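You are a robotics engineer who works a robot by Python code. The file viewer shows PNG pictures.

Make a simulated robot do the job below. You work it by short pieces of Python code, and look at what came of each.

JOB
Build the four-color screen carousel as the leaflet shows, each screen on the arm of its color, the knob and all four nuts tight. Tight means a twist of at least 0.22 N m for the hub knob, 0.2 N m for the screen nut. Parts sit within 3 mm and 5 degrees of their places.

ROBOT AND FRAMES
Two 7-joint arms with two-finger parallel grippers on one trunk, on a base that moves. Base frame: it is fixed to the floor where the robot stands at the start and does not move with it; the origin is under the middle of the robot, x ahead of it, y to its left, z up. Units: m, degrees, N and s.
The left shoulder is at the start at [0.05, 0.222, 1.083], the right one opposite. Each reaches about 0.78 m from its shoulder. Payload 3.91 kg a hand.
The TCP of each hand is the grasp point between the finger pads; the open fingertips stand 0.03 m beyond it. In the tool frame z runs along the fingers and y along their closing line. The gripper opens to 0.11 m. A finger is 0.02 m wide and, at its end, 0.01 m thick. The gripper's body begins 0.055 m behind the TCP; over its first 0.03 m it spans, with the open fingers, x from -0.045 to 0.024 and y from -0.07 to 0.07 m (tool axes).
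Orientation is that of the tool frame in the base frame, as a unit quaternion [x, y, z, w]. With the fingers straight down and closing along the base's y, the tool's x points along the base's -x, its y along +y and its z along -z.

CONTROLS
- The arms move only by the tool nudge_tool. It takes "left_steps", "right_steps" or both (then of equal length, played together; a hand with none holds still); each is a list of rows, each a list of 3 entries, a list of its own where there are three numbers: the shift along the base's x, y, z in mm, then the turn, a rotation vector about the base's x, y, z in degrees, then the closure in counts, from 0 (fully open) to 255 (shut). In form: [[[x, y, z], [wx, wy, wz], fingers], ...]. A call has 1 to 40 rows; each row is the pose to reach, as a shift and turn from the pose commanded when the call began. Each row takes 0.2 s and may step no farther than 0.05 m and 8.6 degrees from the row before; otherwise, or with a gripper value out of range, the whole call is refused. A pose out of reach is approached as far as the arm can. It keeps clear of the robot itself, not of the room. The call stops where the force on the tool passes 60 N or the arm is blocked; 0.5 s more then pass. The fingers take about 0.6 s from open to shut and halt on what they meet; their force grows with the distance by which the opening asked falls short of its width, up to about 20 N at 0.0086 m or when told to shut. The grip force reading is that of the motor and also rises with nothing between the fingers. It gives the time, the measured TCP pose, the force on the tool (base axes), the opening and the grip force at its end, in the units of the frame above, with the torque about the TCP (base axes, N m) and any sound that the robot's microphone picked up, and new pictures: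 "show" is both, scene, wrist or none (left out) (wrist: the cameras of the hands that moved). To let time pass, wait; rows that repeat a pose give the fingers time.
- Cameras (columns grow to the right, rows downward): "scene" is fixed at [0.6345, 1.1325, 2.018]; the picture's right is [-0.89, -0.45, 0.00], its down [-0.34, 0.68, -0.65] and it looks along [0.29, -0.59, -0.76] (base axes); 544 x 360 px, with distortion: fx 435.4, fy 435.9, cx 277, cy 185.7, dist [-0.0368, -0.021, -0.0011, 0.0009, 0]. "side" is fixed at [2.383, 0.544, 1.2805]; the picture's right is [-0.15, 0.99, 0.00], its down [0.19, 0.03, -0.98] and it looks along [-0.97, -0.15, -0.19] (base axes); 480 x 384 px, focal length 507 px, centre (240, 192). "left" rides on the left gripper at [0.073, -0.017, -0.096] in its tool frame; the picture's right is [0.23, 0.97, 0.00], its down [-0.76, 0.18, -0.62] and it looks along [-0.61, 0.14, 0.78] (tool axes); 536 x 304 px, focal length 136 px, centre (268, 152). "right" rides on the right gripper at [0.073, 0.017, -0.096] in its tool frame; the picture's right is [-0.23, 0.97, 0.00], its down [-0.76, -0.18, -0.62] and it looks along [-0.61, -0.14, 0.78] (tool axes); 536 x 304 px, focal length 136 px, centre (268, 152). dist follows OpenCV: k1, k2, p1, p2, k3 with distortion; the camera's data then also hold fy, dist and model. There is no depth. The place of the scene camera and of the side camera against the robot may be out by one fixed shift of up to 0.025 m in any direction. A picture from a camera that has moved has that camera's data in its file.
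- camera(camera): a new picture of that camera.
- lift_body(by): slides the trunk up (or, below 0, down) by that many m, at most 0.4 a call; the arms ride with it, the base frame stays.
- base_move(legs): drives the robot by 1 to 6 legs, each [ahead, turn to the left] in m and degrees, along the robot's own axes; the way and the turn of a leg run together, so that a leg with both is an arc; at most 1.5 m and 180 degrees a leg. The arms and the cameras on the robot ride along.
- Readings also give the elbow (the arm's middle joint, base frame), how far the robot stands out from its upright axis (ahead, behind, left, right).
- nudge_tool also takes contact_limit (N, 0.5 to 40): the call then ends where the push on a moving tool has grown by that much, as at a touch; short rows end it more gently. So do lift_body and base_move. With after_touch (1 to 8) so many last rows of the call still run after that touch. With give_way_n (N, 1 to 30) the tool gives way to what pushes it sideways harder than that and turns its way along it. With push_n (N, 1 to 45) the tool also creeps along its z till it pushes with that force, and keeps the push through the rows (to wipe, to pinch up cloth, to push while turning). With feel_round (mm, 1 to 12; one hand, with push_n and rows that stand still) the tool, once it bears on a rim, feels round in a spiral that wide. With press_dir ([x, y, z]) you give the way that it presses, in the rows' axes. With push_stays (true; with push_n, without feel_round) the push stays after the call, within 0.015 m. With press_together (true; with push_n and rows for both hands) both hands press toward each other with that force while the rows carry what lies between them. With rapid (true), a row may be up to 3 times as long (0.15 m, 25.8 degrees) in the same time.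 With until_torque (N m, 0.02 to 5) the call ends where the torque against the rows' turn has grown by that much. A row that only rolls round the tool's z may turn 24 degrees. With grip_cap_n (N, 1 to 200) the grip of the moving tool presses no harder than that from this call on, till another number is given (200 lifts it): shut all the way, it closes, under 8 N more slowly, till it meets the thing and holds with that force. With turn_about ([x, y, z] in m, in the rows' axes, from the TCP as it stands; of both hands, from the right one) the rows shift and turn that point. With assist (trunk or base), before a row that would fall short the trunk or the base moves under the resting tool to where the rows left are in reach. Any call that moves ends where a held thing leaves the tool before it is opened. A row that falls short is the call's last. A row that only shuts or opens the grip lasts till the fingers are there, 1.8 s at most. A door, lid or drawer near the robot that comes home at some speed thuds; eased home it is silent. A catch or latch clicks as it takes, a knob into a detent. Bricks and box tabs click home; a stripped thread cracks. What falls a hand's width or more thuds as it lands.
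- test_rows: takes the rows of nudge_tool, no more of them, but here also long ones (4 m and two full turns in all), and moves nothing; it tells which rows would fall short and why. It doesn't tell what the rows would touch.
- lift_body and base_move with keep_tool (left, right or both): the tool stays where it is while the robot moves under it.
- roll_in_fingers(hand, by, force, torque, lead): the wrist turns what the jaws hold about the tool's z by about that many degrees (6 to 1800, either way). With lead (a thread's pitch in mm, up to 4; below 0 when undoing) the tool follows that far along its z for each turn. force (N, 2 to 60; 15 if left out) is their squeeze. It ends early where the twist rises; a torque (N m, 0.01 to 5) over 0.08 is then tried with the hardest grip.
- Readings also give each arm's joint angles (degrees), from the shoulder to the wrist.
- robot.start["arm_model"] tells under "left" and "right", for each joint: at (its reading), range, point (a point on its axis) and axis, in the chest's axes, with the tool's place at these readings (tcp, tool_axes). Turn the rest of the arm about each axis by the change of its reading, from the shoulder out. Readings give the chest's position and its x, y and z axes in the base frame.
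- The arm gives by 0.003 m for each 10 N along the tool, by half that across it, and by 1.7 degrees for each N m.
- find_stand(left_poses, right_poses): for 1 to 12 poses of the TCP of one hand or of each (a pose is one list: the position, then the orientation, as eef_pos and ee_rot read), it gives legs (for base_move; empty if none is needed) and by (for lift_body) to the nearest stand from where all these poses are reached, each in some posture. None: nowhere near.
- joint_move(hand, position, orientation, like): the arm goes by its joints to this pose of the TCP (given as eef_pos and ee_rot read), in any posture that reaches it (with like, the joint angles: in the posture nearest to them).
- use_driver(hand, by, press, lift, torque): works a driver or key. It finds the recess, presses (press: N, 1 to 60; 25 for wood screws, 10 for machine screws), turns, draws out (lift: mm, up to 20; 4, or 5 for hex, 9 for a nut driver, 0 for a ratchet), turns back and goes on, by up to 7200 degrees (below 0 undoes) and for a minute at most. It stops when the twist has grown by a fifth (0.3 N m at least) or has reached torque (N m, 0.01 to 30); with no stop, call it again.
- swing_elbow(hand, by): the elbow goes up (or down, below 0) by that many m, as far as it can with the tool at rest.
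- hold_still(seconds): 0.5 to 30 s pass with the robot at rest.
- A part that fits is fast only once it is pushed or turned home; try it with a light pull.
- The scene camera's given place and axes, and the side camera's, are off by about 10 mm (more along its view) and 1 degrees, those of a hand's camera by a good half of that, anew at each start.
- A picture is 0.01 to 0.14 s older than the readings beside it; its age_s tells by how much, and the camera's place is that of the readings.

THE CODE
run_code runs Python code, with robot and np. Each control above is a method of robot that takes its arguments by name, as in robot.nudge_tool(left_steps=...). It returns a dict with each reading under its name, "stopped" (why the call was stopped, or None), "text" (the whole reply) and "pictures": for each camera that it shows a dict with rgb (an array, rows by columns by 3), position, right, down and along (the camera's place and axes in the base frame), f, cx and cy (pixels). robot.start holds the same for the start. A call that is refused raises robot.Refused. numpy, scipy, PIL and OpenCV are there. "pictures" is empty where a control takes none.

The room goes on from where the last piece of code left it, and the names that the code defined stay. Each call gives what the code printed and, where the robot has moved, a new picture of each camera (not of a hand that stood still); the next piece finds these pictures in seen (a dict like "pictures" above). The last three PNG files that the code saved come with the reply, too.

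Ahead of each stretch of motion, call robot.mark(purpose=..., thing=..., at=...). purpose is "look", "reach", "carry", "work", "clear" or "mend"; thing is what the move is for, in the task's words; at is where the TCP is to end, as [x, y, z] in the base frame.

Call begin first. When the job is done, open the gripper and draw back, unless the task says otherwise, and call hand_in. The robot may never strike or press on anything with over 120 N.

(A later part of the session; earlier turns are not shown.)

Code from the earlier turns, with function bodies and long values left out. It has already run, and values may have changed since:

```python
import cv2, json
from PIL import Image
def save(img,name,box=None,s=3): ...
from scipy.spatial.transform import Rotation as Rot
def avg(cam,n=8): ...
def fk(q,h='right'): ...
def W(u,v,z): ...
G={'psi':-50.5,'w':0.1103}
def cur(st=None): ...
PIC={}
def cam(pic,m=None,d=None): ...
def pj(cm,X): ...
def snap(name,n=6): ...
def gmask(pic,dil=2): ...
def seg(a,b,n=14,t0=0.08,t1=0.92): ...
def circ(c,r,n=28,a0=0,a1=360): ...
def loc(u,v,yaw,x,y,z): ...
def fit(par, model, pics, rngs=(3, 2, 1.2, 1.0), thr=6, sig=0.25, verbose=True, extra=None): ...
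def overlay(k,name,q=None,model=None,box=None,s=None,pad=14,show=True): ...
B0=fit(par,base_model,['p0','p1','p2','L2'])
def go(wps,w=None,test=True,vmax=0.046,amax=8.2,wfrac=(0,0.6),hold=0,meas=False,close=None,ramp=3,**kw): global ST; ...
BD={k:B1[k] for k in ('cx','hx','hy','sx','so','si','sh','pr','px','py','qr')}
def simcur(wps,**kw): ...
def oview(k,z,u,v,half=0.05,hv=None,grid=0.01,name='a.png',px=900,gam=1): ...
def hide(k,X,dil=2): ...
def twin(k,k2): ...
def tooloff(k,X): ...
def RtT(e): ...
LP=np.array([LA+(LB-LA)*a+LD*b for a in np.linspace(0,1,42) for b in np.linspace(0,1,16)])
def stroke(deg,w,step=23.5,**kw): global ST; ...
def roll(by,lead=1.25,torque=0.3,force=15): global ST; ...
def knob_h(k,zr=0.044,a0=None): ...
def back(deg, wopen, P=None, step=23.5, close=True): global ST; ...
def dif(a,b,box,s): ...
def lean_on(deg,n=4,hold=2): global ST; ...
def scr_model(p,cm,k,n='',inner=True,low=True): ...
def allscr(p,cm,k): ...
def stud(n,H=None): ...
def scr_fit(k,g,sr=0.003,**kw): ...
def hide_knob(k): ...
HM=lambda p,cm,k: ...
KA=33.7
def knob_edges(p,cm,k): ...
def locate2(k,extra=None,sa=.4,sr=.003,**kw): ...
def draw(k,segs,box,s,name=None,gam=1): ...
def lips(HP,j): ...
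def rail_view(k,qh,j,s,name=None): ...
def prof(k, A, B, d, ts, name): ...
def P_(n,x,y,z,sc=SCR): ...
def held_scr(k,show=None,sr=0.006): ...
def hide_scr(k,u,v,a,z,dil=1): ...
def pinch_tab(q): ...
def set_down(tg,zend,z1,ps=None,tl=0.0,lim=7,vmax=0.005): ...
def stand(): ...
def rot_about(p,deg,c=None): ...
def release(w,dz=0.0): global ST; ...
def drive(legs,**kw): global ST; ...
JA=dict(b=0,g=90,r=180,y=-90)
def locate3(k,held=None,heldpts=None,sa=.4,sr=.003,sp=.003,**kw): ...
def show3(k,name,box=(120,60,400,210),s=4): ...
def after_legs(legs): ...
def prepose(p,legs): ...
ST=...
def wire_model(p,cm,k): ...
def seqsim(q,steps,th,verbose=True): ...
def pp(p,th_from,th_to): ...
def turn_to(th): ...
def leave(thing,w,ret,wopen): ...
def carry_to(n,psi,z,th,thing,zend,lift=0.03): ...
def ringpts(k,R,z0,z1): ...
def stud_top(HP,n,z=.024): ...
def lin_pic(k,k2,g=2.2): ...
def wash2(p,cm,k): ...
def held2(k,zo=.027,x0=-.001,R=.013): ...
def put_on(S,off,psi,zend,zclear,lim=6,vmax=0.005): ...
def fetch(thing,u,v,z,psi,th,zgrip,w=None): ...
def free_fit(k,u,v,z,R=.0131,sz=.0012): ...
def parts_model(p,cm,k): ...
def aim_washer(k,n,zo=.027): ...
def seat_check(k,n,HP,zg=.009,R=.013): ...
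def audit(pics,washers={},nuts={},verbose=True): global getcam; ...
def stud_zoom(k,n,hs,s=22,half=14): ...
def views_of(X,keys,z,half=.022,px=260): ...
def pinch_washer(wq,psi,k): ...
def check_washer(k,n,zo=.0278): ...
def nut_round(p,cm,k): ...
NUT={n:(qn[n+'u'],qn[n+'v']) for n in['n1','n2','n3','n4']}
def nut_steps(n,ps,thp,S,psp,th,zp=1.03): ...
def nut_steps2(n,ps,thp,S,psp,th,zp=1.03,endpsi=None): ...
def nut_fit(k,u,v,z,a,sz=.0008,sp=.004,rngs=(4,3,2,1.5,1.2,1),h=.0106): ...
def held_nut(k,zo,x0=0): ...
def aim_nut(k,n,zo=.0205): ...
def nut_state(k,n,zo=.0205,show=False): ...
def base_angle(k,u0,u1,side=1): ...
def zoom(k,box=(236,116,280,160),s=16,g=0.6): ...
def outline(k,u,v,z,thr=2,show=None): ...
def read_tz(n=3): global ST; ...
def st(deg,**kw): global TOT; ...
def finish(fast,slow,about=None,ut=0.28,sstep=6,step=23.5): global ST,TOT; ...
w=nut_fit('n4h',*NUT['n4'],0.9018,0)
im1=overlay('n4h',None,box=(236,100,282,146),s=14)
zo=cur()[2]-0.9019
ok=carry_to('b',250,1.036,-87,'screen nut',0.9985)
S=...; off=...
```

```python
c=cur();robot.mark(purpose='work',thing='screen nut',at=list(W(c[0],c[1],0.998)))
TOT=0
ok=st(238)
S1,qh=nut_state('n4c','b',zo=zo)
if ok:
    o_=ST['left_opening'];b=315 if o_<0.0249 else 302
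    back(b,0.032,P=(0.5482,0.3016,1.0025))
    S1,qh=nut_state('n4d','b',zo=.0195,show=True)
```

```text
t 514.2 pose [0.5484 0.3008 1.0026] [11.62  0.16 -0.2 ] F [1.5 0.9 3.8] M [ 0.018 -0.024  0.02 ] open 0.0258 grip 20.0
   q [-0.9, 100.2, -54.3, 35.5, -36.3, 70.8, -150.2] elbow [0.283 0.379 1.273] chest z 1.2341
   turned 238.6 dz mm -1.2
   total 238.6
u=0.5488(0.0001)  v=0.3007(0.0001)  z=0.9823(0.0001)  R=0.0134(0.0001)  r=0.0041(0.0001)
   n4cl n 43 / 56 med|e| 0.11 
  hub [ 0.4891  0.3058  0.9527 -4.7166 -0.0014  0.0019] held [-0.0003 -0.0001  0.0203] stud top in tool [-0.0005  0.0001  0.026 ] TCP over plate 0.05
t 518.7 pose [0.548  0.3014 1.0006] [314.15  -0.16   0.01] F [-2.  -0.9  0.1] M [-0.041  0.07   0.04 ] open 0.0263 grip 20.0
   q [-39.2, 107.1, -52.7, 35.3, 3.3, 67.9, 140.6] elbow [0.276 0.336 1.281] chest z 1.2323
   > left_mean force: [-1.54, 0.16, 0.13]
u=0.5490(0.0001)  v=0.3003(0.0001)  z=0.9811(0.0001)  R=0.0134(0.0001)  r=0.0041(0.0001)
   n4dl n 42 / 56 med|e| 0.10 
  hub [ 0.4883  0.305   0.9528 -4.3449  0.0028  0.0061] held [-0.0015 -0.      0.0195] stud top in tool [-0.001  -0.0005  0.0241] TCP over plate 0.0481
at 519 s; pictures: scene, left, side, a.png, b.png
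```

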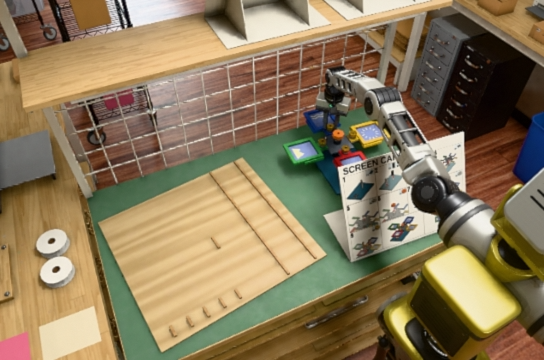

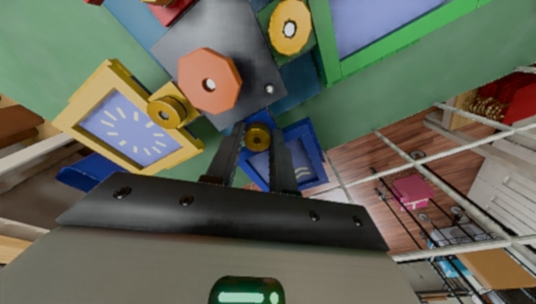

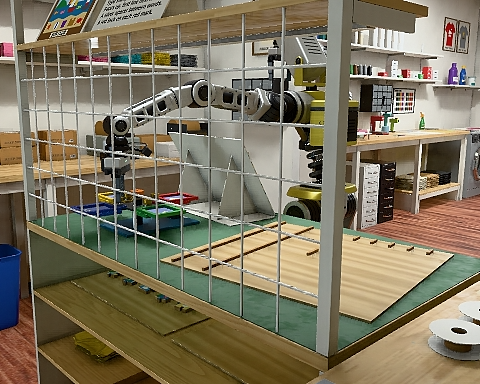

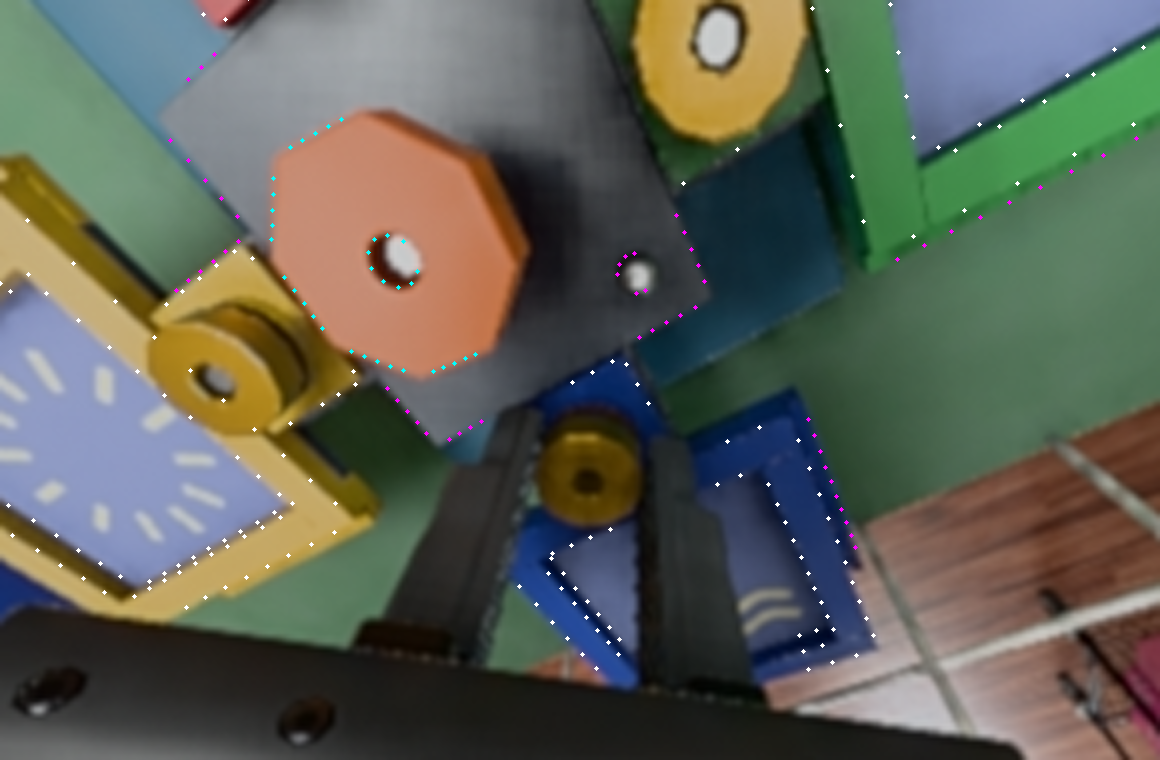

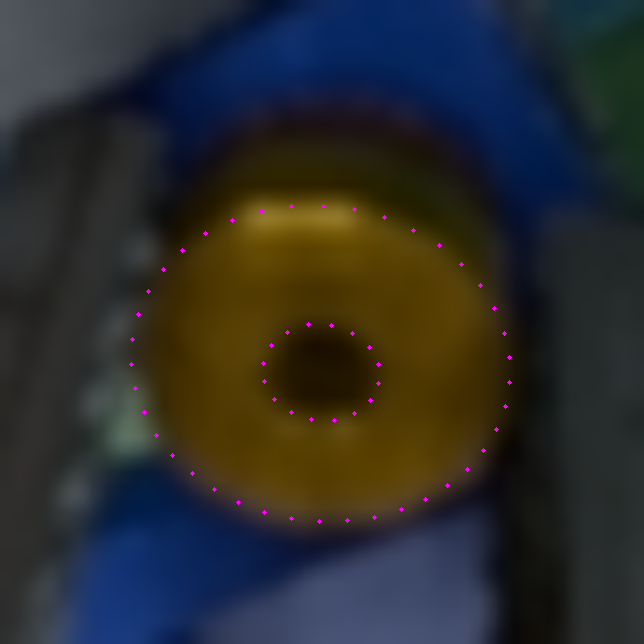

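```python
def about_now(x):
    ab=Rot.from_quat(ST['left_ee_rot']).apply([x,0,0]);return [float(ab[0]),float(ab[1]),0.0]
ok=st(302,turn_about=about_now(-0.001))
if ok:
    back(295,0.032,P=(0.5486,0.3012,1.0015))
    S1,qh=nut_state('n4e','b',zo=.019)
    ok=st(295,turn_about=about_now(float(np.clip(0.7*tooloff('n4e',S1)[0],-.0015,.0015))))
if ok:
    back(315,0.032,P=(0.5486,0.3012,1.0005))
S1,qh=nut_state('n4f','b',zo=.019,show=True)
```

```text
t 522.5 pose [0.5484 0.301  0.9998] [11.73 -0.25  0.06] F [-0.5 -0.9  2.6] M [-0.043  0.056  0.04 ] open 0.0263 grip 19.6
   q [1.5, 99.1, -53.5, 34.4, -39.8, 72.4, -149.6] elbow [0.279 0.376 1.26 ] chest z 1.2323
   turned 302.4 dz mm -0.8
   total 541.0
t 526.6 pose [0.5477 0.301  0.9992] [307.34   0.16   0.16] F [ 0.6 -0.1  0.8] M [-0.05  -0.001  0.03 ] open 0.0243 grip 20.0
   q [-35.0, 106.1, -51.7, 35.7, -2.5, 67.2, 135.6] elbow [0.277 0.34  1.284] chest z 1.2327
   > left_mean force: [0.09, 0.11, -0.1]
u=0.5483(0.0001)  v=0.3004(0.0001)  z=0.9802(0.0001)  R=0.0134(0.0001)  r=0.0041(0.0001)
   n4el n 39 / 56 med|e| 0.05 
  hub [ 0.4878  0.3049  0.9523 -4.2173 -0.0015  0.0027] held [-0.0008 -0.      0.019 ] stud top in tool [-0.0003 -0.0004  0.023 ] TCP over plate 0.047
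t 530.3 pose [0.5475 0.3018 0.9964] [11.85  0.16 -0.2 ] F [-0.5 -2.4  4.1] M [0.062 0.035 0.02 ] open 0.0243 grip 19.9
   q [4.7, 98.9, -55.6, 35.0, -41.0, 71.7, -149.1] elbow [0.282 0.382 1.264] chest z 1.2327
   turned 295.5 dz mm -2.8
   total 836.5
t 535.3 pose [0.5492 0.3023 1.0001] [326.88  -0.14   0.6 ] F [ 0.1  0.2 -0.1] M [-0.016  0.038  0.02 ] open 0.0243 grip 19.8
   q [-34.6, 105.2, -49.3, 34.5, -6.0, 68.1, 156.6] elbow [0.277 0.342 1.28 ] chest z 1.2334
   > left_mean force: [0.25, -0.21, -0.16]
u=0.5479(0.0001)  v=0.3034(0.0001)  z=0.9811(0.0001)  R=0.0132(0.0001)  r=0.0041(0.0001)
   n4fl n 39 / 56 med|e| 0.08 
  hub [ 0.4883  0.3071  0.9527 -4.1605  0.0023  0.0043] held [ 0.0017 -0.0001  0.019 ] stud top in tool [ 0.0009 -0.0005  0.0237] TCP over plate 0.0477
at 535 s; pictures: scene, left, side, a.png, b.png
```

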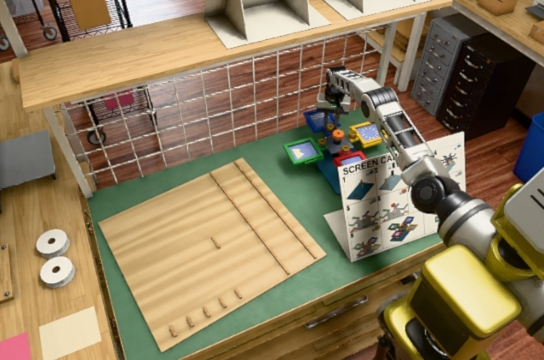

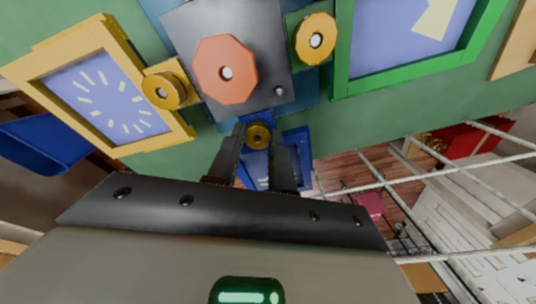

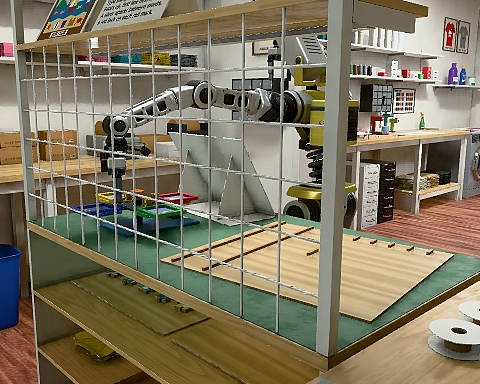

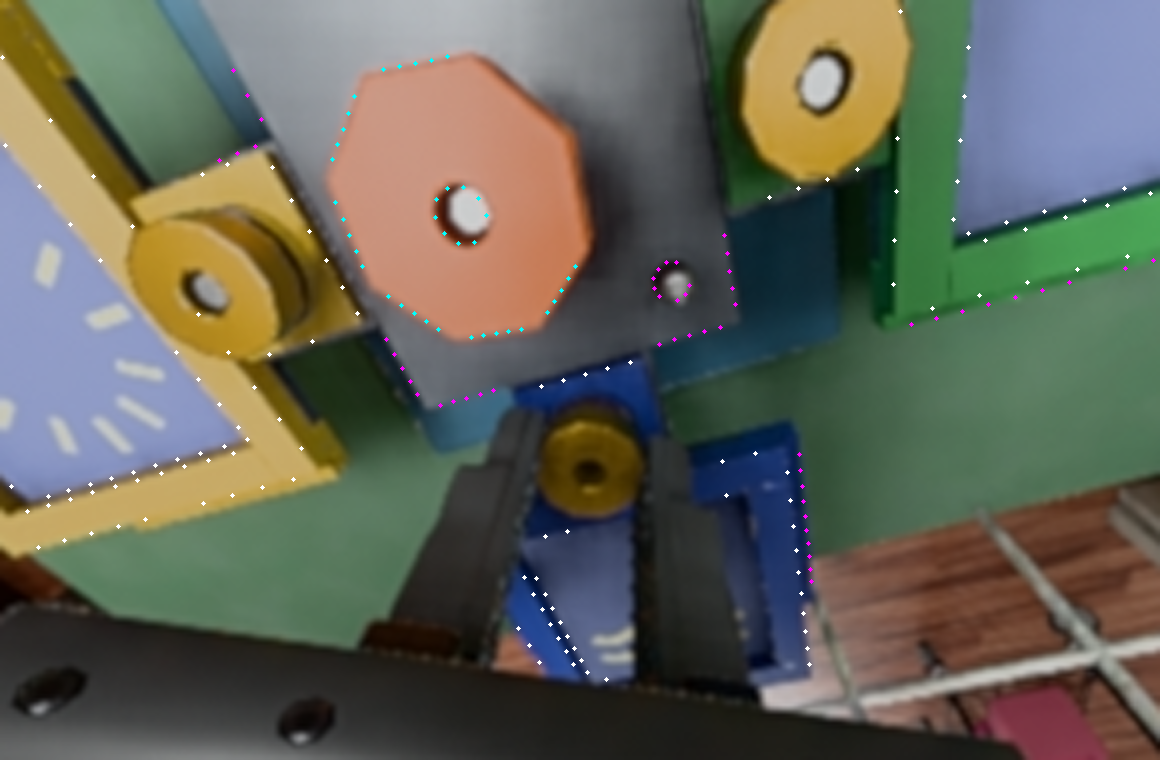

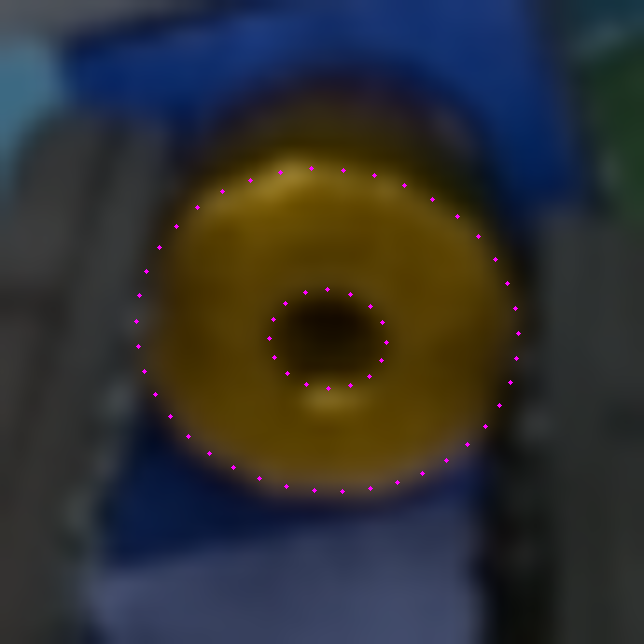

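```python
finish(1055-TOT,84,about=about_now(0.0008))
if ST['stopped']:
    lean_on(4,n=2,hold=1)
    print([l for l in ST['text'].split('\n') if 'left_ft_torque' in l or 'sound' in l])
S1,qh=nut_state('n4g','b',zo=.0205,show=True)
```

```text
t 540.0 pose [0.5484 0.3022 0.999 ] [68.82 -0.27  0.31] F [-0.5  0.4  0.4] M [-0.037 -0.066 -0.13 ] open 0.0243 grip 19.7
   q [1.5, 98.3, -52.7, 33.3, -40.5, 72.8, -92.8] elbow [0.282 0.38  1.258] chest z 1.2334
   > stopped in row 19 (left hand): the torque grew by the amount asked; the commanded pose is now the measured one
   turned 258.1 total 1094.6
t 540.7 pose [0.5484 0.3021 0.999 ] [65.99 -0.28  0.31] F [-0.3 -0.2 -0.1] M [-0.05  -0.001  0.33 ] open 0.0243 grip 19.9
   q [1.9, 98.4, -53.0, 33.4, -40.5, 72.8, -95.6] elbow [0.281 0.376 1.265] chest z 1.2334
   turned 2.8
['left_ft_torque: [-0.04, 0.03, 0.33]']
u=0.5477(0.0001)  v=0.3010(0.0001)  z=0.9785(0.0001)  R=0.0132(0.0001)  r=0.0045(0.0001)
   n4gl n 41 / 56 med|e| 0.10 
  hub [ 0.4878  0.3057  0.9523 -4.6827  0.0006  0.0006] held [0.0012 0.0001 0.0205] stud top in tool [0.0014 0.0001 0.0227] TCP over plate 0.0467
at 541 s; pictures: scene, left, side, a.png, b.png
```

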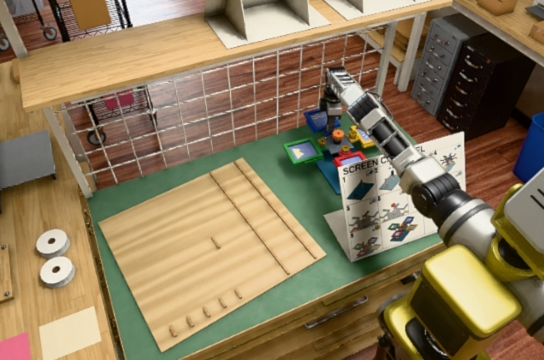

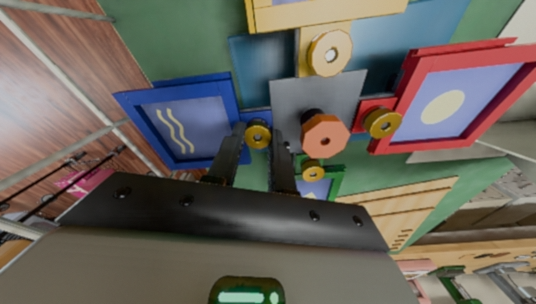

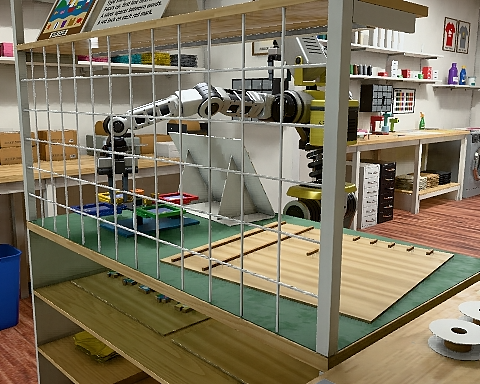

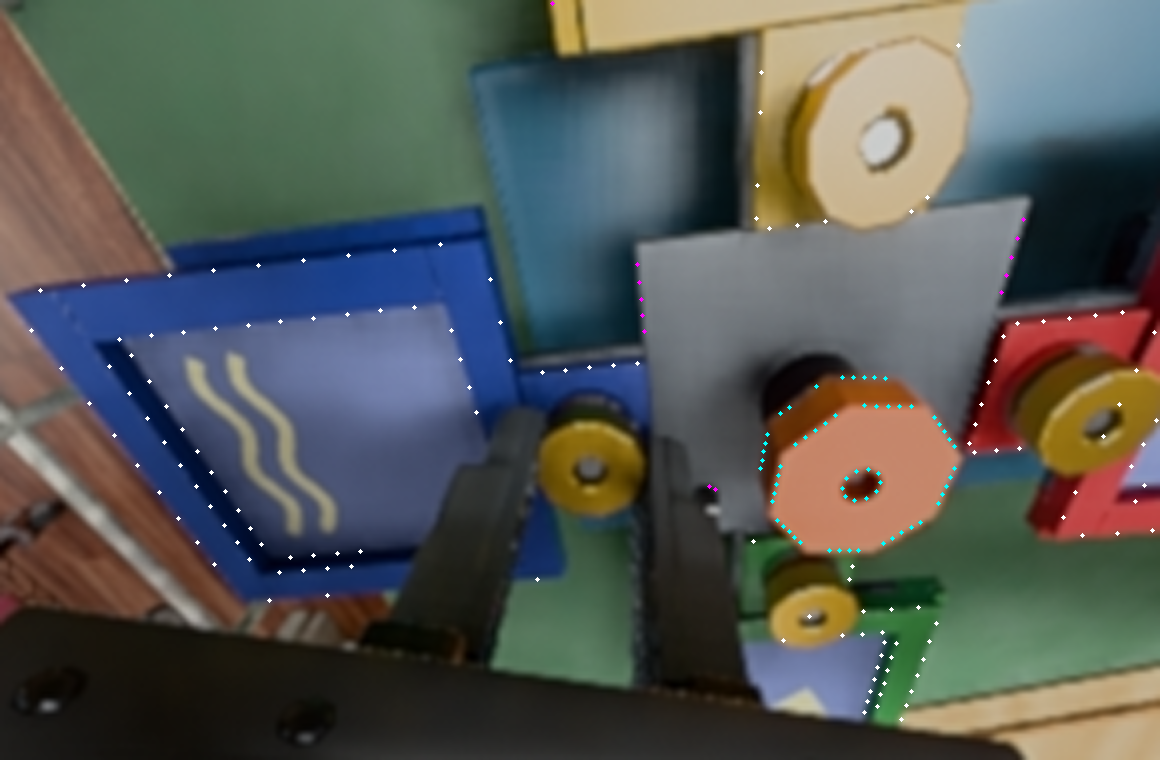

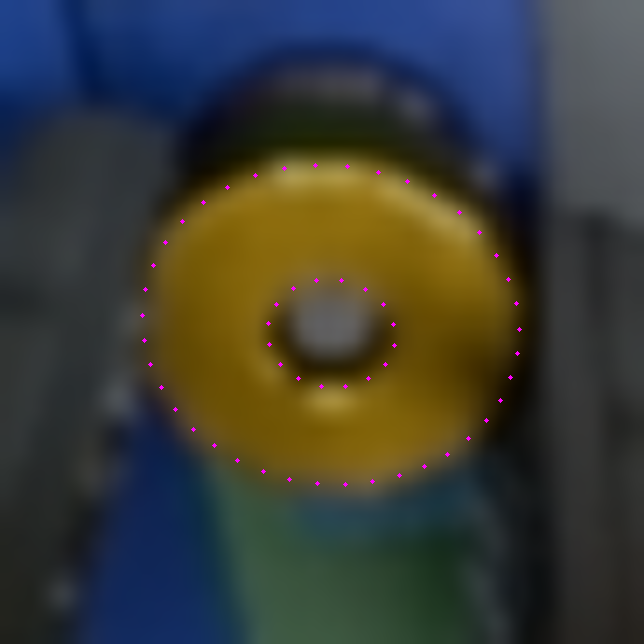

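```python
print(np.array(LP).min(0),np.array(LP).max(0),np.array(LP).shape)
simcur([(0.548,0.302,1.03,66),(0.50,0.31,1.065,72),(0.44,0.33,1.09,80)]);
q=np.array(ST['left_joint angles'],float);p,R,pts,_=fk(q,'left');print((pts-p).round(3))
```

```text
[0.047 0.066 0.885] [0.231 0.492 1.143] (672, 3)
(0.548, 0.302, 1.03, 66.0, 0.0) [  3. 103. -55.  36. -38.  74. -95.] err 0.000 0.0 elbow [0.278 0.381 1.284] clear 0.130
(0.5, 0.31, 1.065, 72.0, 0.0) [ 10. 120. -70.  63. -30.  64. -85.] err 0.000 0.0 elbow [0.25  0.404 1.365] clear 0.163
(0.44, 0.33, 1.09, 80.0, 0.0) [ 13. 134. -76.  84. -27.  57. -76.] err 0.000 0.0 elbow [0.208 0.424 1.424] clear 0.201
[[-0.099 -0.625  0.234]
 [-0.099 -0.561  0.234]
 [-0.099 -0.472  0.247]
 [-0.088 -0.264  0.262]
 [-0.067 -0.173  0.249]
 [-0.     0.001  0.19 ]
 [-0.     0.001  0.135]]
at 541 s; pictures: none, as the robot has not moved
```

```python
robot.mark(purpose='clear',thing='screen nut',at=list(W(0.44,0.33,1.09)))
release(0.033);c=cur()
r=go([(c[0],c[1],1.035,c[3]),(0.50,0.312,1.068,72),(0.44,0.33,1.09,80)],w=0.11,wfrac=(.5,1))
snap('fin',n=12);save(PIC['fin']['rgb'],'a.png',box=(110,0,400,190),s=4)
sc_=avg('scene',10);save(sc_['rgb'],'b.png',box=(270,90,410,200),s=8)
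sd_=avg('side',10);save(sd_['rgb'],'c.png',box=(55,150,225,260),s=7)
```

```text
t 541.3 pose [0.5484 0.3021 0.9989] [65.52 -0.14  0.39] F [ 0.2 -1.1  0. ] M [0.036 0.002 0.01 ] open 0.0324 grip 0.1
   q [1.9, 98.4, -53.0, 33.4, -40.6, 72.8, -96.1] elbow [0.281 0.376 1.265] chest z 1.2334
   > left_mean force: [0.18, 0.09, -0.37]
t 543.0 pose [0.4391 0.3307 1.0918] [79.95 -0.34 -0.24] F [-0.2 -0.1 -0.2] M [-0.004  0.022 -0.01 ] open 0.1097 grip 0.0
   q [13.6, 134.6, -75.9, 84.9, -28.2, 56.3, -75.3] elbow [0.206 0.429 1.428] chest z 1.2334
   err mm [-0.9  0.7  1.8] rows 6
at 543 s; pictures: scene, left, side, a.png, b.png, c.png
```

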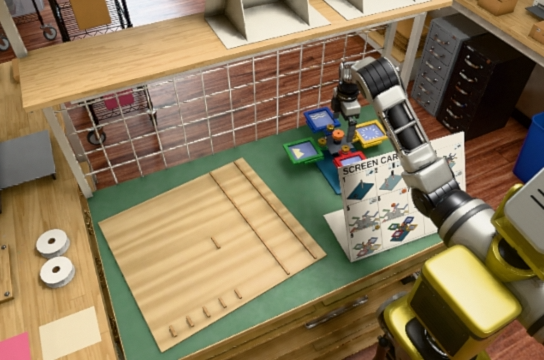

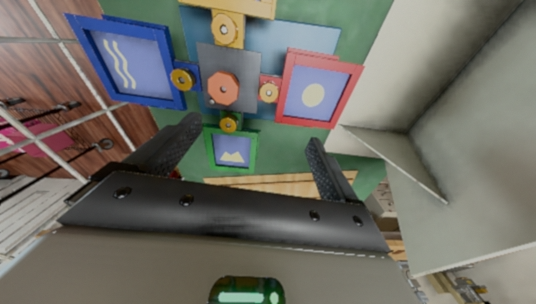

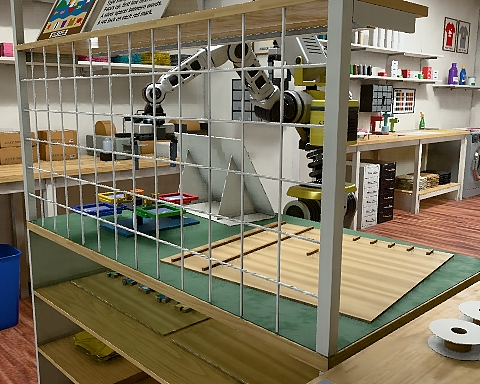

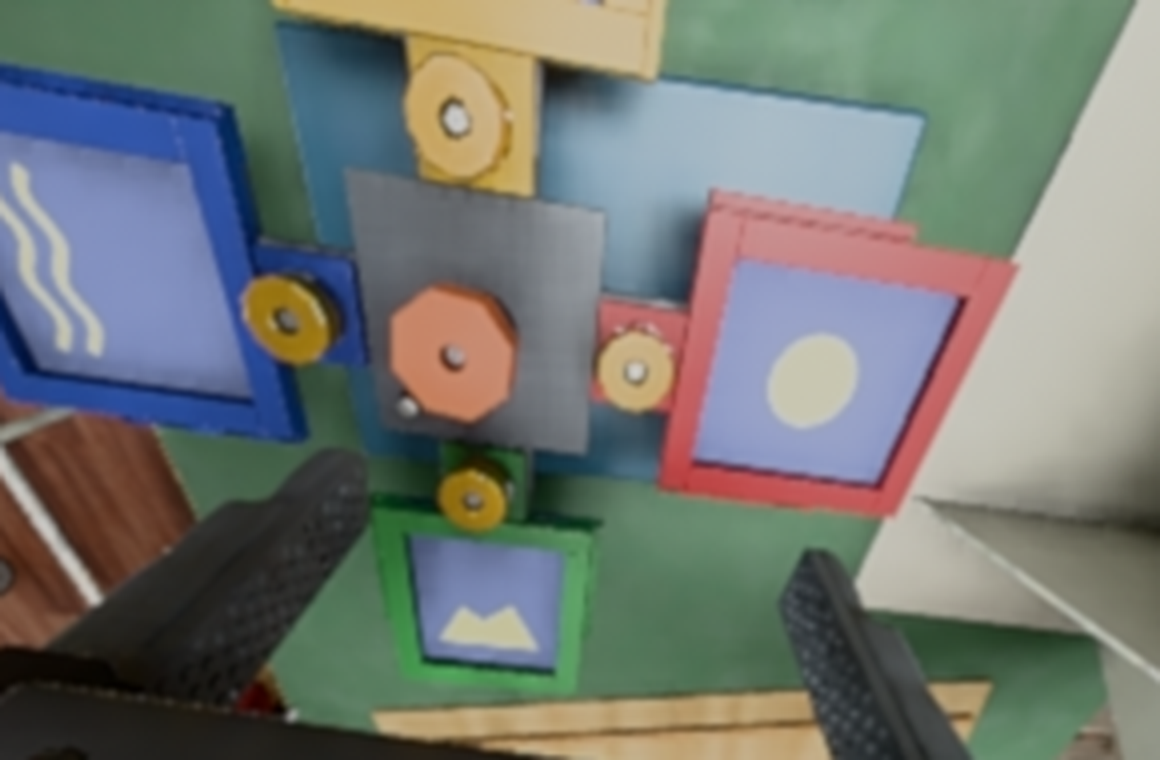

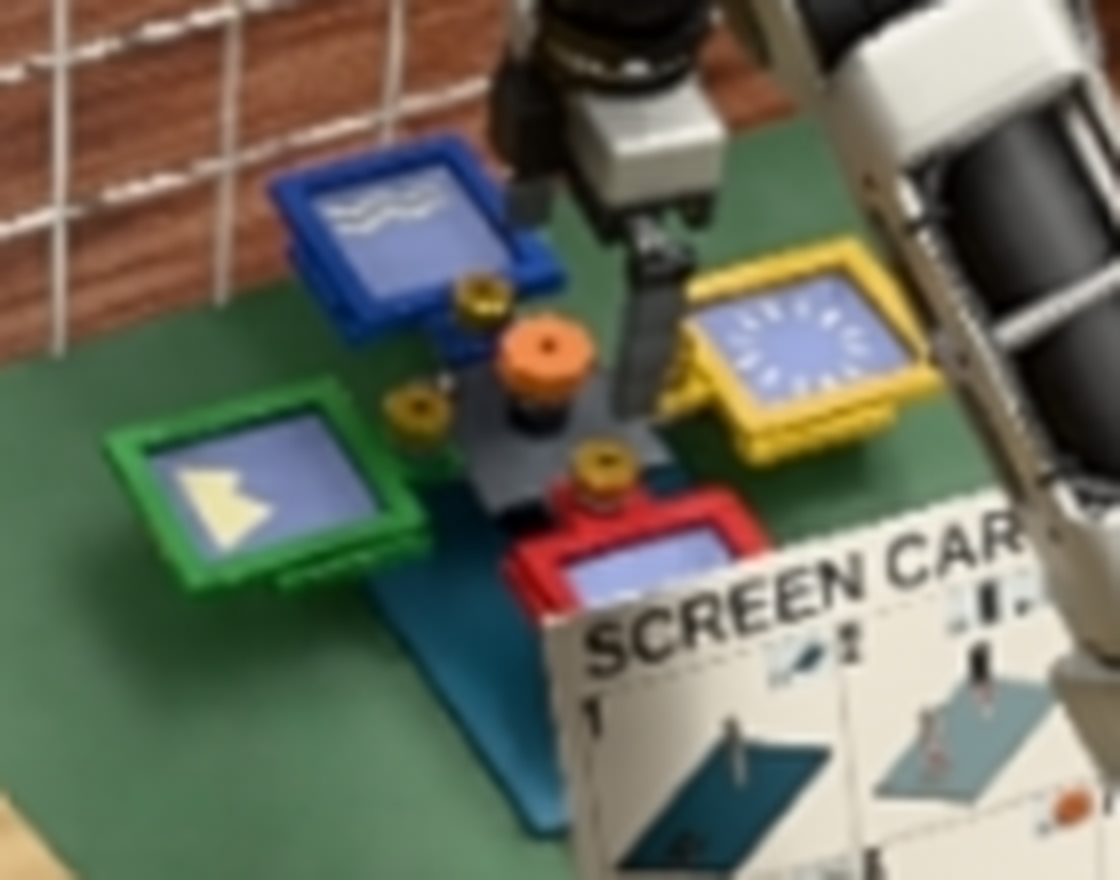

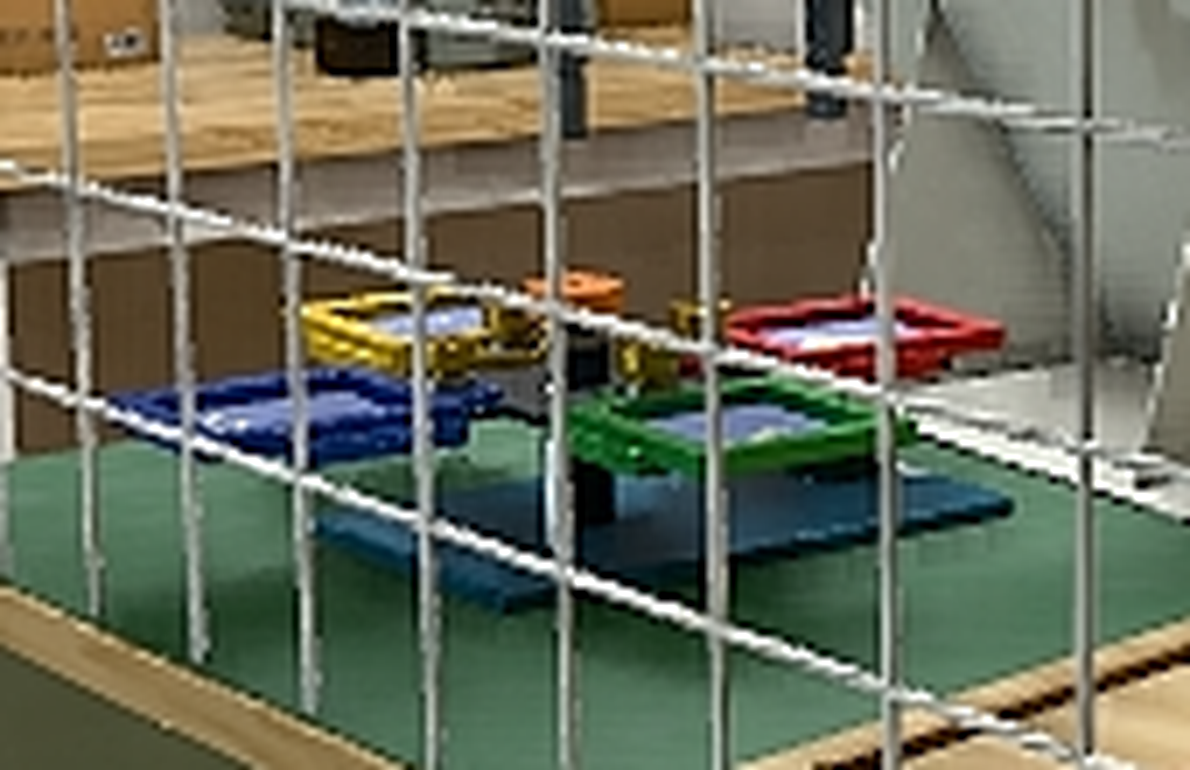

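```python
for k in ('fin','y_done','r_done'):
    qh,HP=locate3(k,sp=.004,rngs=(4,3,2,1.2,1),verbose=False)
    print(k,'hub',np.round([qh['u'],qh['v'],qh['z'],qh['a']],4),'knob angle',round(qh['ka'],2),'was',round(KA,2))
    if k=='fin': qf,HPf=qh,HP
qa=audit(['fin','n4g','n4f','y_done','r_done'])
# nuts: centre and top height from the final picture
for n in 'bgry':
    S=stud_top(HPf,n,z=.026);lin_pic('fin','finl');PIC['finl']['mask']=gmask(PIC['fin'],1)
    def m(p,cm,kk): return [circ((p['u'],p['v'],p['z']),.0131,40)]
    w=fit(dict(u=(S[0],.0003),v=(S[1],.0003),z=(S[2],.003)),m,['finl'],rngs=(2,1.5,1.2,1),thr=4,verbose=False)
    print(n,'nut top over plate mm',round((w['z']-stud_top(HPf,n,z=0)[2])*1000,1))
twin('fin','finb');PIC['finb']['mask']=gmask(PIC['fin'])
def mb(p,cm,kk):
    L=lambda x,y:loc(p['u'],p['v'],p['a'],x,y,.8934);x0=BD['cx']-BD['hx'];x1=BD['cx']+BD['hx'];hy=BD['hy']
    return [seg(L(x0,-hy),L(-.06,-hy),30,.02,.98),seg(L(x0,-hy),L(x0,-.05),12,.05,.95),seg(L(x1,-hy),L(x1,-.035),15,.05,.95),seg(L(-.07,hy),L(-.03,hy),10,.05,.95)]
qb=fit(dict(u=(.488,.003),v=(.306,.003),a=(-2.8,2)),mb,['finb'],rngs=(3,2,1.2,1),thr=4);overlay('finb','a.png',box=(150,0,380,140),s=5)
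print('hub - base angle',round(qf['a']-qb['a'],2),'base moved from start cm',round(np.hypot(qb['u']-B0['u'],qb['v']-B0['v'])*100,2),'turned',round(qb['a']-B0['a'],1))
```

```text
fin hub [ 0.4886  0.3065  0.9534 -4.5819] knob angle 33.82 was 33.7
y_done hub [ 0.4887  0.3062  0.9526 -4.5611] knob angle 33.77 was 33.7
r_done hub [ 0.4883  0.3059  0.954  -4.2715] knob angle 33.3 was 33.7
hub [ 0.4886  0.3057  0.9538 -4.3063]
g dx,dy,dz mm [ 0.5  0.2 -1.2] yaw,roll,pitch [-0.01 -0.3  -0.  ] washer top mm 
r dx,dy,dz mm [-1.  -0.7 -0.9] yaw,roll,pitch [-0.24  0.    0.26] washer top mm 
y dx,dy,dz mm [-0.5 -0.8 -0.8] yaw,roll,pitch [ 0.    0.3  -0.07] washer top mm 
b dx,dy,dz mm [-1.   0.3 -0.7] yaw,roll,pitch [-0.4  -0.12 -0.17] washer top mm 
b nut top over plate mm 26.9
g nut top over plate mm 25.9
r nut top over plate mm 25.4
y nut top over plate mm 22.1
u=0.4911(0.0002)  v=0.3064(0.0002)  a=-2.4614(0.0979)
   finb n 51 / 67 med|e| 0.14 
hub - base angle -2.12 base moved from start cm 4.04 turned -0.8
at 543 s; pictures: a.png
```

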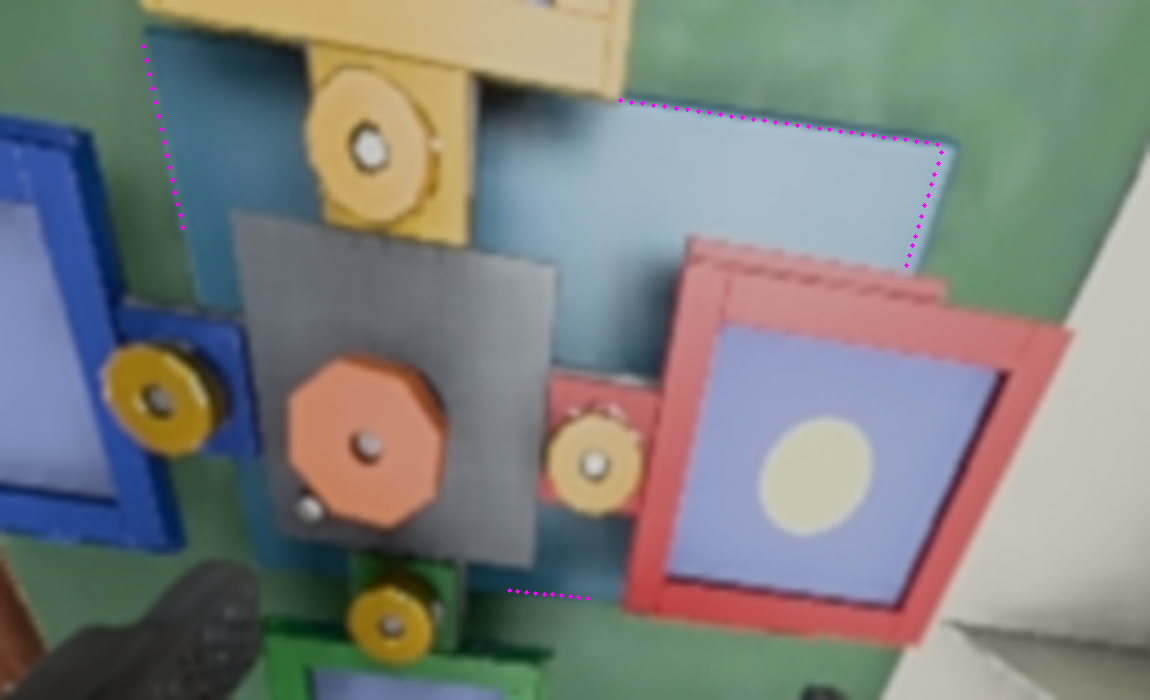

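```python
def rel_angle(k,held=False,name=None):
    qh,HP=locate3(k,heldpts=ringpts(k,.0145,.017,.036) if held else None,sp=.004,sa=1.0,rngs=(3,2,1.2,1),verbose=False)
    if name: show3(k,'b.png',box=(60,0,460,210),s=3)
    kb=k+'B';twin(k,kb);PIC[kb]['mask']=gmask(PIC[k])
    cm=cam(PIC[k])
    def hid(X):
        X=np.array(X);X=X[((X-cm[0])@cm[1])[:,2]>0.02]
        if len(X)>2: hide(kb,X,2)
    for n in 'bgry':
        A=qh['a']+JA[n];C=lambda x,y,dz:loc(qh['u'],qh['v'],A,x,y,qh['z']+dz)
        hid([C(x,y,dz) for x in np.linspace(.076,.189,6) for y in np.linspace(-.056,.056,5) for dz in(-.008,.011)])
        hid([C(x,y,dz) for x in (0,.04,.08) for y in(-.021,.021) for dz in(-.008,.007)])
        hid([C(.06+.0145*np.cos(t),.0145*np.sin(t),dz) for t in np.linspace(0,6.28,12) for dz in(0,.028)])
    hid([loc(qh['u'],qh['v'],qh['a'],x,y,qh['z']+dz) for x in(-.045,.045) for y in(-.045,.045) for dz in(-.008,0)])
    hid([loc(qh['u'],qh['v'],0,.021*np.cos(t),.021*np.sin(t),qh['z']+dz) for t in np.linspace(0,6.28,12) for dz in(-.06,.043)])
    hid([loc(qh['u'],qh['v'],qh['a'],.03+x,.03+y,qh['z']+dz) for x in(-.008,.008) for y in(-.008,.008) for dz in(-.06,0)])
    if held: hid(ringpts(k,.0145,.017,.036))
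    Rh=Rot.from_rotvec([qh['rx'],qh['ry'],0]);o=np.array([qh['u'],qh['v'],qh['z']])
    def mb(p,cm,kk):
        L=lambda x,y:o+Rh.apply(loc(0,0,p['a'],x,y,-.0594));x0=BD['cx']-BD['hx'];x1=BD['cx']+BD['hx'];hy=BD['hy']
        return [seg(L(x0,-hy-p['d0']),L(x1,-hy-p['d0']),90,.02,.98),seg(L(x0,hy+p['d1']),L(x1,hy+p['d1']),90,.02,.98),seg(L(x1+p['d2'],-hy),L(x1+p['d2'],hy),60,.03,.97),seg(L(x0-p['d3'],-hy),L(x0-p['d3'],hy),60,.03,.97)]
    qb=fit(dict(a=(qh['a']+1.6,2),d0=(0,.002),d1=(0,.002),d2=(0,.002),d3=(0,.002)),mb,[kb],rngs=(3,2,1.2,1),thr=4,verbose=False)
    ok=G['last'][2][kb][2]
    if name:
        q,m,Ms=G['last'];im=cv2.resize(PIC[k]['rgb'][0:210,60:460],None,fx=3,fy=3,interpolation=cv2.INTER_CUBIC)
        for x,y in pj(cm,np.vstack([e[0] for e in m(q,cm,kb)]))[ok]: cv2.circle(im,(int((x-60+.5)*3),int((y+.5)*3)),2,(255,0,255),-1)
        Image.fromarray(im).save(name)
    print(k,'hub %.2f base %.2f rel %.2f'%(qh['a'],qb['a'],qh['a']-qb['a']),'n',[int(ok[a:b].sum()) for a,b in((0,90),(90,180),(180,240),(240,300))],'d',np.round([qb['d%d'%i]*1000 for i in range(4)],1),'scr dy',np.round([qh[n+'dy']*1000 for n in 'bgry'],1),'da',np.round([qh[n+'da'] for n in 'bgry'],2))
    return qh['a']-qb['a']
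out=[rel_angle(k,h,'a.png' if k=='fin' else None) for k,h in (('w4done',0),('g_done',0),('n2a',1),('n2b',1),('n2f',1),('r_done',0),('n3a',1),('n3b',1),('n3d',1),('n3f',1),('y_done',0),('n4a',1),('n4b',1),('n4g',1),('fin',0))]
print(np.mean(out),np.median(out),np.std(out))
```

```text
w4done hub -3.85 base -3.22 rel -0.62 n [40, 43, 8, 0] d [ 0.2 -2.   1.9  0. ] scr dy [ 0.6  0.   0.  -0.6] da [-0.16  0.01 -0.37 -0.05]
g_done hub -4.24 base -2.57 rel -1.67 n [0, 36, 17, 2] d [ 0.   1.2  2.5 -0.1] scr dy [ 0.1  0.4 -0.5  0. ] da [-0.19  0.08 -0.09  0.  ]
n2a hub -4.59 base -2.47 rel -2.11 n [1, 36, 28, 5] d [-0.3 -0.1  2.7  0.6] scr dy [ 0.5 -0.1 -0.1 -0.1] da [ 0.05  0.07 -0.17 -0.41]
n2b hub -4.41 base -2.35 rel -2.07 n [0, 35, 17, 7] d [0.  0.1 0.5 1.8] scr dy [ 0.4  0.3 -0.4 -0.3] da [-0.05 -0.09 -0.24 -0.32]
n2f hub -4.23 base -2.46 rel -1.78 n [41, 0, 0, 11] d [-0.1  0.   0.   0.9] scr dy [ 0.4  0.4 -0.2 -0.7] da [-0.13  0.21 -0.02  0.12]
r_done hub -4.28 base -2.46 rel -1.82 n [38, 11, 16, 11] d [0.1 0.6 0.3 0.3] scr dy [ 0.3  0.2 -0.4 -0.4] da [-0.28  0.19 -0.03  0.06]
n3a hub -4.14 base -3.31 rel -0.83 n [44, 19, 6, 0] d [ 1.  -1.8  3.1  0. ] scr dy [ 0.1 -0.  -0.5 -0.7] da [-0.2  -0.11 -0.16  0.2 ]
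n3b hub -4.08 base -3.53 rel -0.55 n [34, 0, 13, 0] d [1.2 0.  3.  0. ] scr dy [ 0.1  0.  -0.3 -0.5] da [-0.23  0.   -0.26  0.  ]
n3d hub -4.30 base -2.49 rel -1.81 n [20, 7, 8, 0] d [-0.7  0.7  1.8  0. ] scr dy [ 0.3  0.5 -0.5 -0.1] da [-0.08  0.26  0.09  0.01]
n3f hub -4.90 base -2.50 rel -2.40 n [33, 0, 0, 15] d [1.3 0.  0.  0.6] scr dy [ 0.3  0.2  0.2 -0.2] da [ 0.33  0.12 -0.01  0.32]
y_done hub -4.61 base -2.24 rel -2.36 n [29, 0, 28, 16] d [1.1 0.  3.1 0.2] scr dy [ 0.1  0.5  0.2 -0.4] da [ 0.03  0.04 -0.03  0.14]
n4a hub -4.49 base -2.98 rel -1.51 n [7, 26, 7, 7] d [2.3 0.2 0.8 1.1] scr dy [ 0.   0.4 -0.3 -0.3] da [-0.01 -0.02 -0.22  0.02]
n4b hub -4.54 base -3.15 rel -1.39 n [0, 19, 9, 8] d [0.  0.5 0.4 0.2] scr dy [ 0.2  0.  -0.4 -0.2] da [ 0.12  0.23 -0.06  0.03]
n4g hub -4.73 base -2.67 rel -2.06 n [5, 6, 8, 11] d [ 0.4 -0.5  3.2  0.4] scr dy [ 0.1  0.1 -0.3 -0.5] da [-0.3   0.05 -0.07  0.05]
fin hub -4.58 base -2.60 rel -1.98 n [37, 29, 31, 9] d [0.4 0.3 3.1 0.6] scr dy [-0.   0.2 -0.3 -0.6] da [-0.27  0.29 -0.27 -0.13]
-1.6634235343615913 -1.8059893466016876 0.5669481837451312
at 543 s; pictures: b.png, a.png
```

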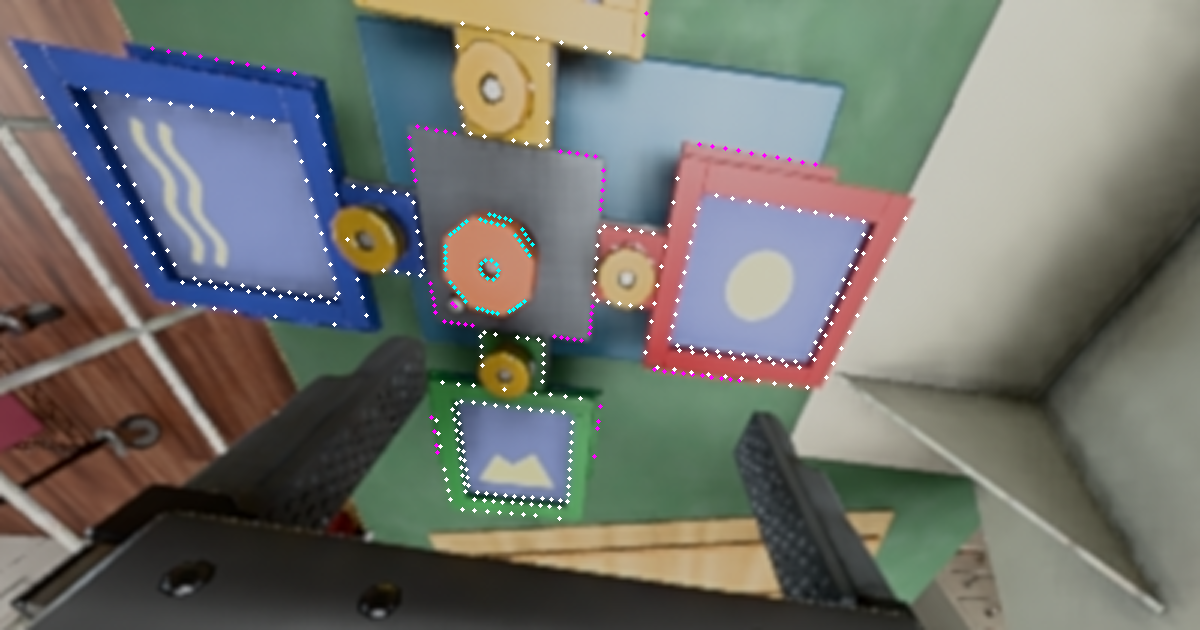

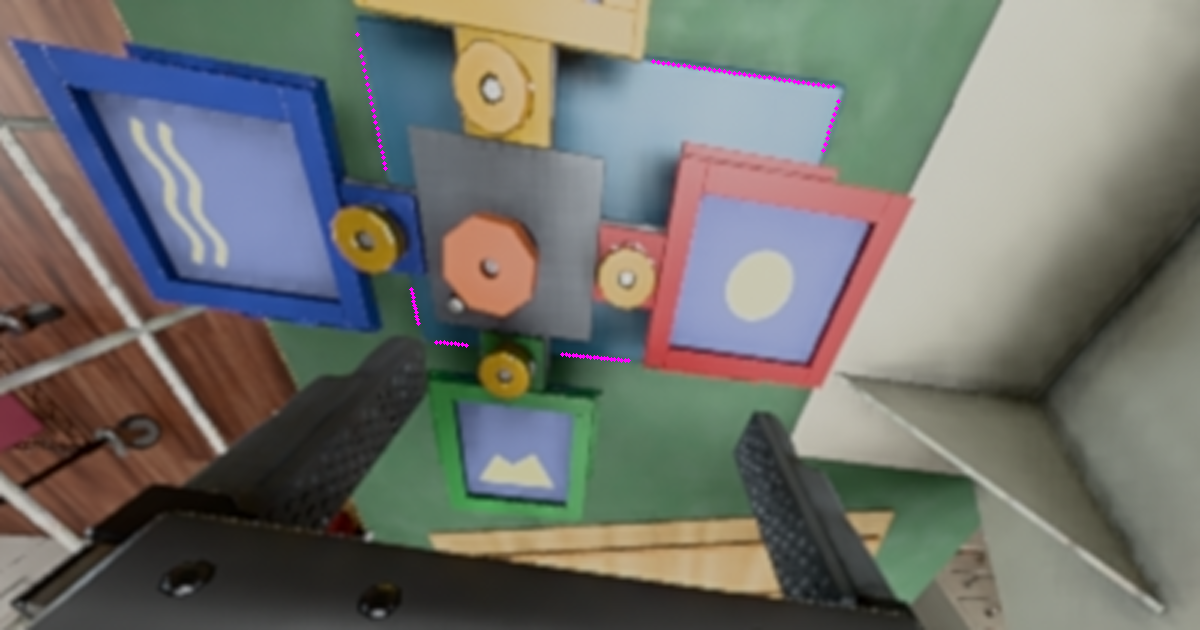

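```python
SC0=avg('scene',16)
Hn=dict(u=.4886,v=.3060,a=-4.45,z=.953)
A=Hn['a']+180
Pc=loc(Hn['u'],Hn['v'],A,.135,-.055,Hn['z']);Pp=loc(Hn['u'],Hn['v'],A,.135,-.055-.010-.007,Hn['z']+.026);print(Pc,Pp)
simcur([(0.39,0.375,1.04,84),(Pp[0],Pp[1],1.0,86.5),(Pp[0],Pp[1],Pp[2],86.5),(Pp[0],Pp[1]-.012,Pp[2],86.5),(0.40,0.39,1.08,86.5)]);
# what lies beside the red rail, from earlier views
ims=[oview(k,.953,.36,.36,half=.07,grid=0.01,name=None,px=600) for k in ('n2b','n4a','fin','w4done')]
Image.fromarray(np.vstack([np.hstack([i[:600,:600] for i in ims[:2]]),np.hstack([i[:600,:600] for i in ims[2:]])])).save('a.png')
LPa=np.array(LP);m_=(LPa[:,1]>.25);print('leaflet max u by height',[(z_,LPa[m_&(abs(LPa[:,2]-z_)<.02),0].max().round(3)) for z_ in (.9,.98,1.05,1.13)])
```

```text
[0.3583 0.3713 0.953 ] [0.3596 0.3883 0.979 ]
(0.39, 0.375, 1.04, 84.0, 0.0) [ 17. 138. -87. 100. -29.  42. -73.] err 0.000 0.0 elbow [0.196 0.445 1.432] clear 0.180
(0.36, 0.388, 1.0, 86.5, 0.0) [ 16. 136. -91. 107. -30.  32. -71.] err 0.000 0.0 elbow [0.202 0.443 1.425] clear 0.139
(0.36, 0.388, 0.979, 86.5, 0.0) [ 16. 133. -92. 107. -31.  29. -70.] err 0.000 0.0 elbow [0.214 0.439 1.413] clear 0.130
(0.36, 0.376, 0.979, 86.5, 0.0) [ 14. 132. -90. 107. -31.  29. -68.] err 0.000 0.0 elbow [0.216 0.432 1.413] clear 0.131
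(0.4, 0.39, 1.08, 86.5, 0.0) [ 19. 142. -87.  97. -27.  49. -75.] err 0.000 0.0 elbow [0.179 0.455 1.444] clear 0.145
leaflet max u by height [(0.9, np.float64(0.102)), (0.98, np.float64(0.142)), (1.05, np.float64(0.181)), (1.13, np.float64(0.231))]
at 543 s; pictures: a.png
```

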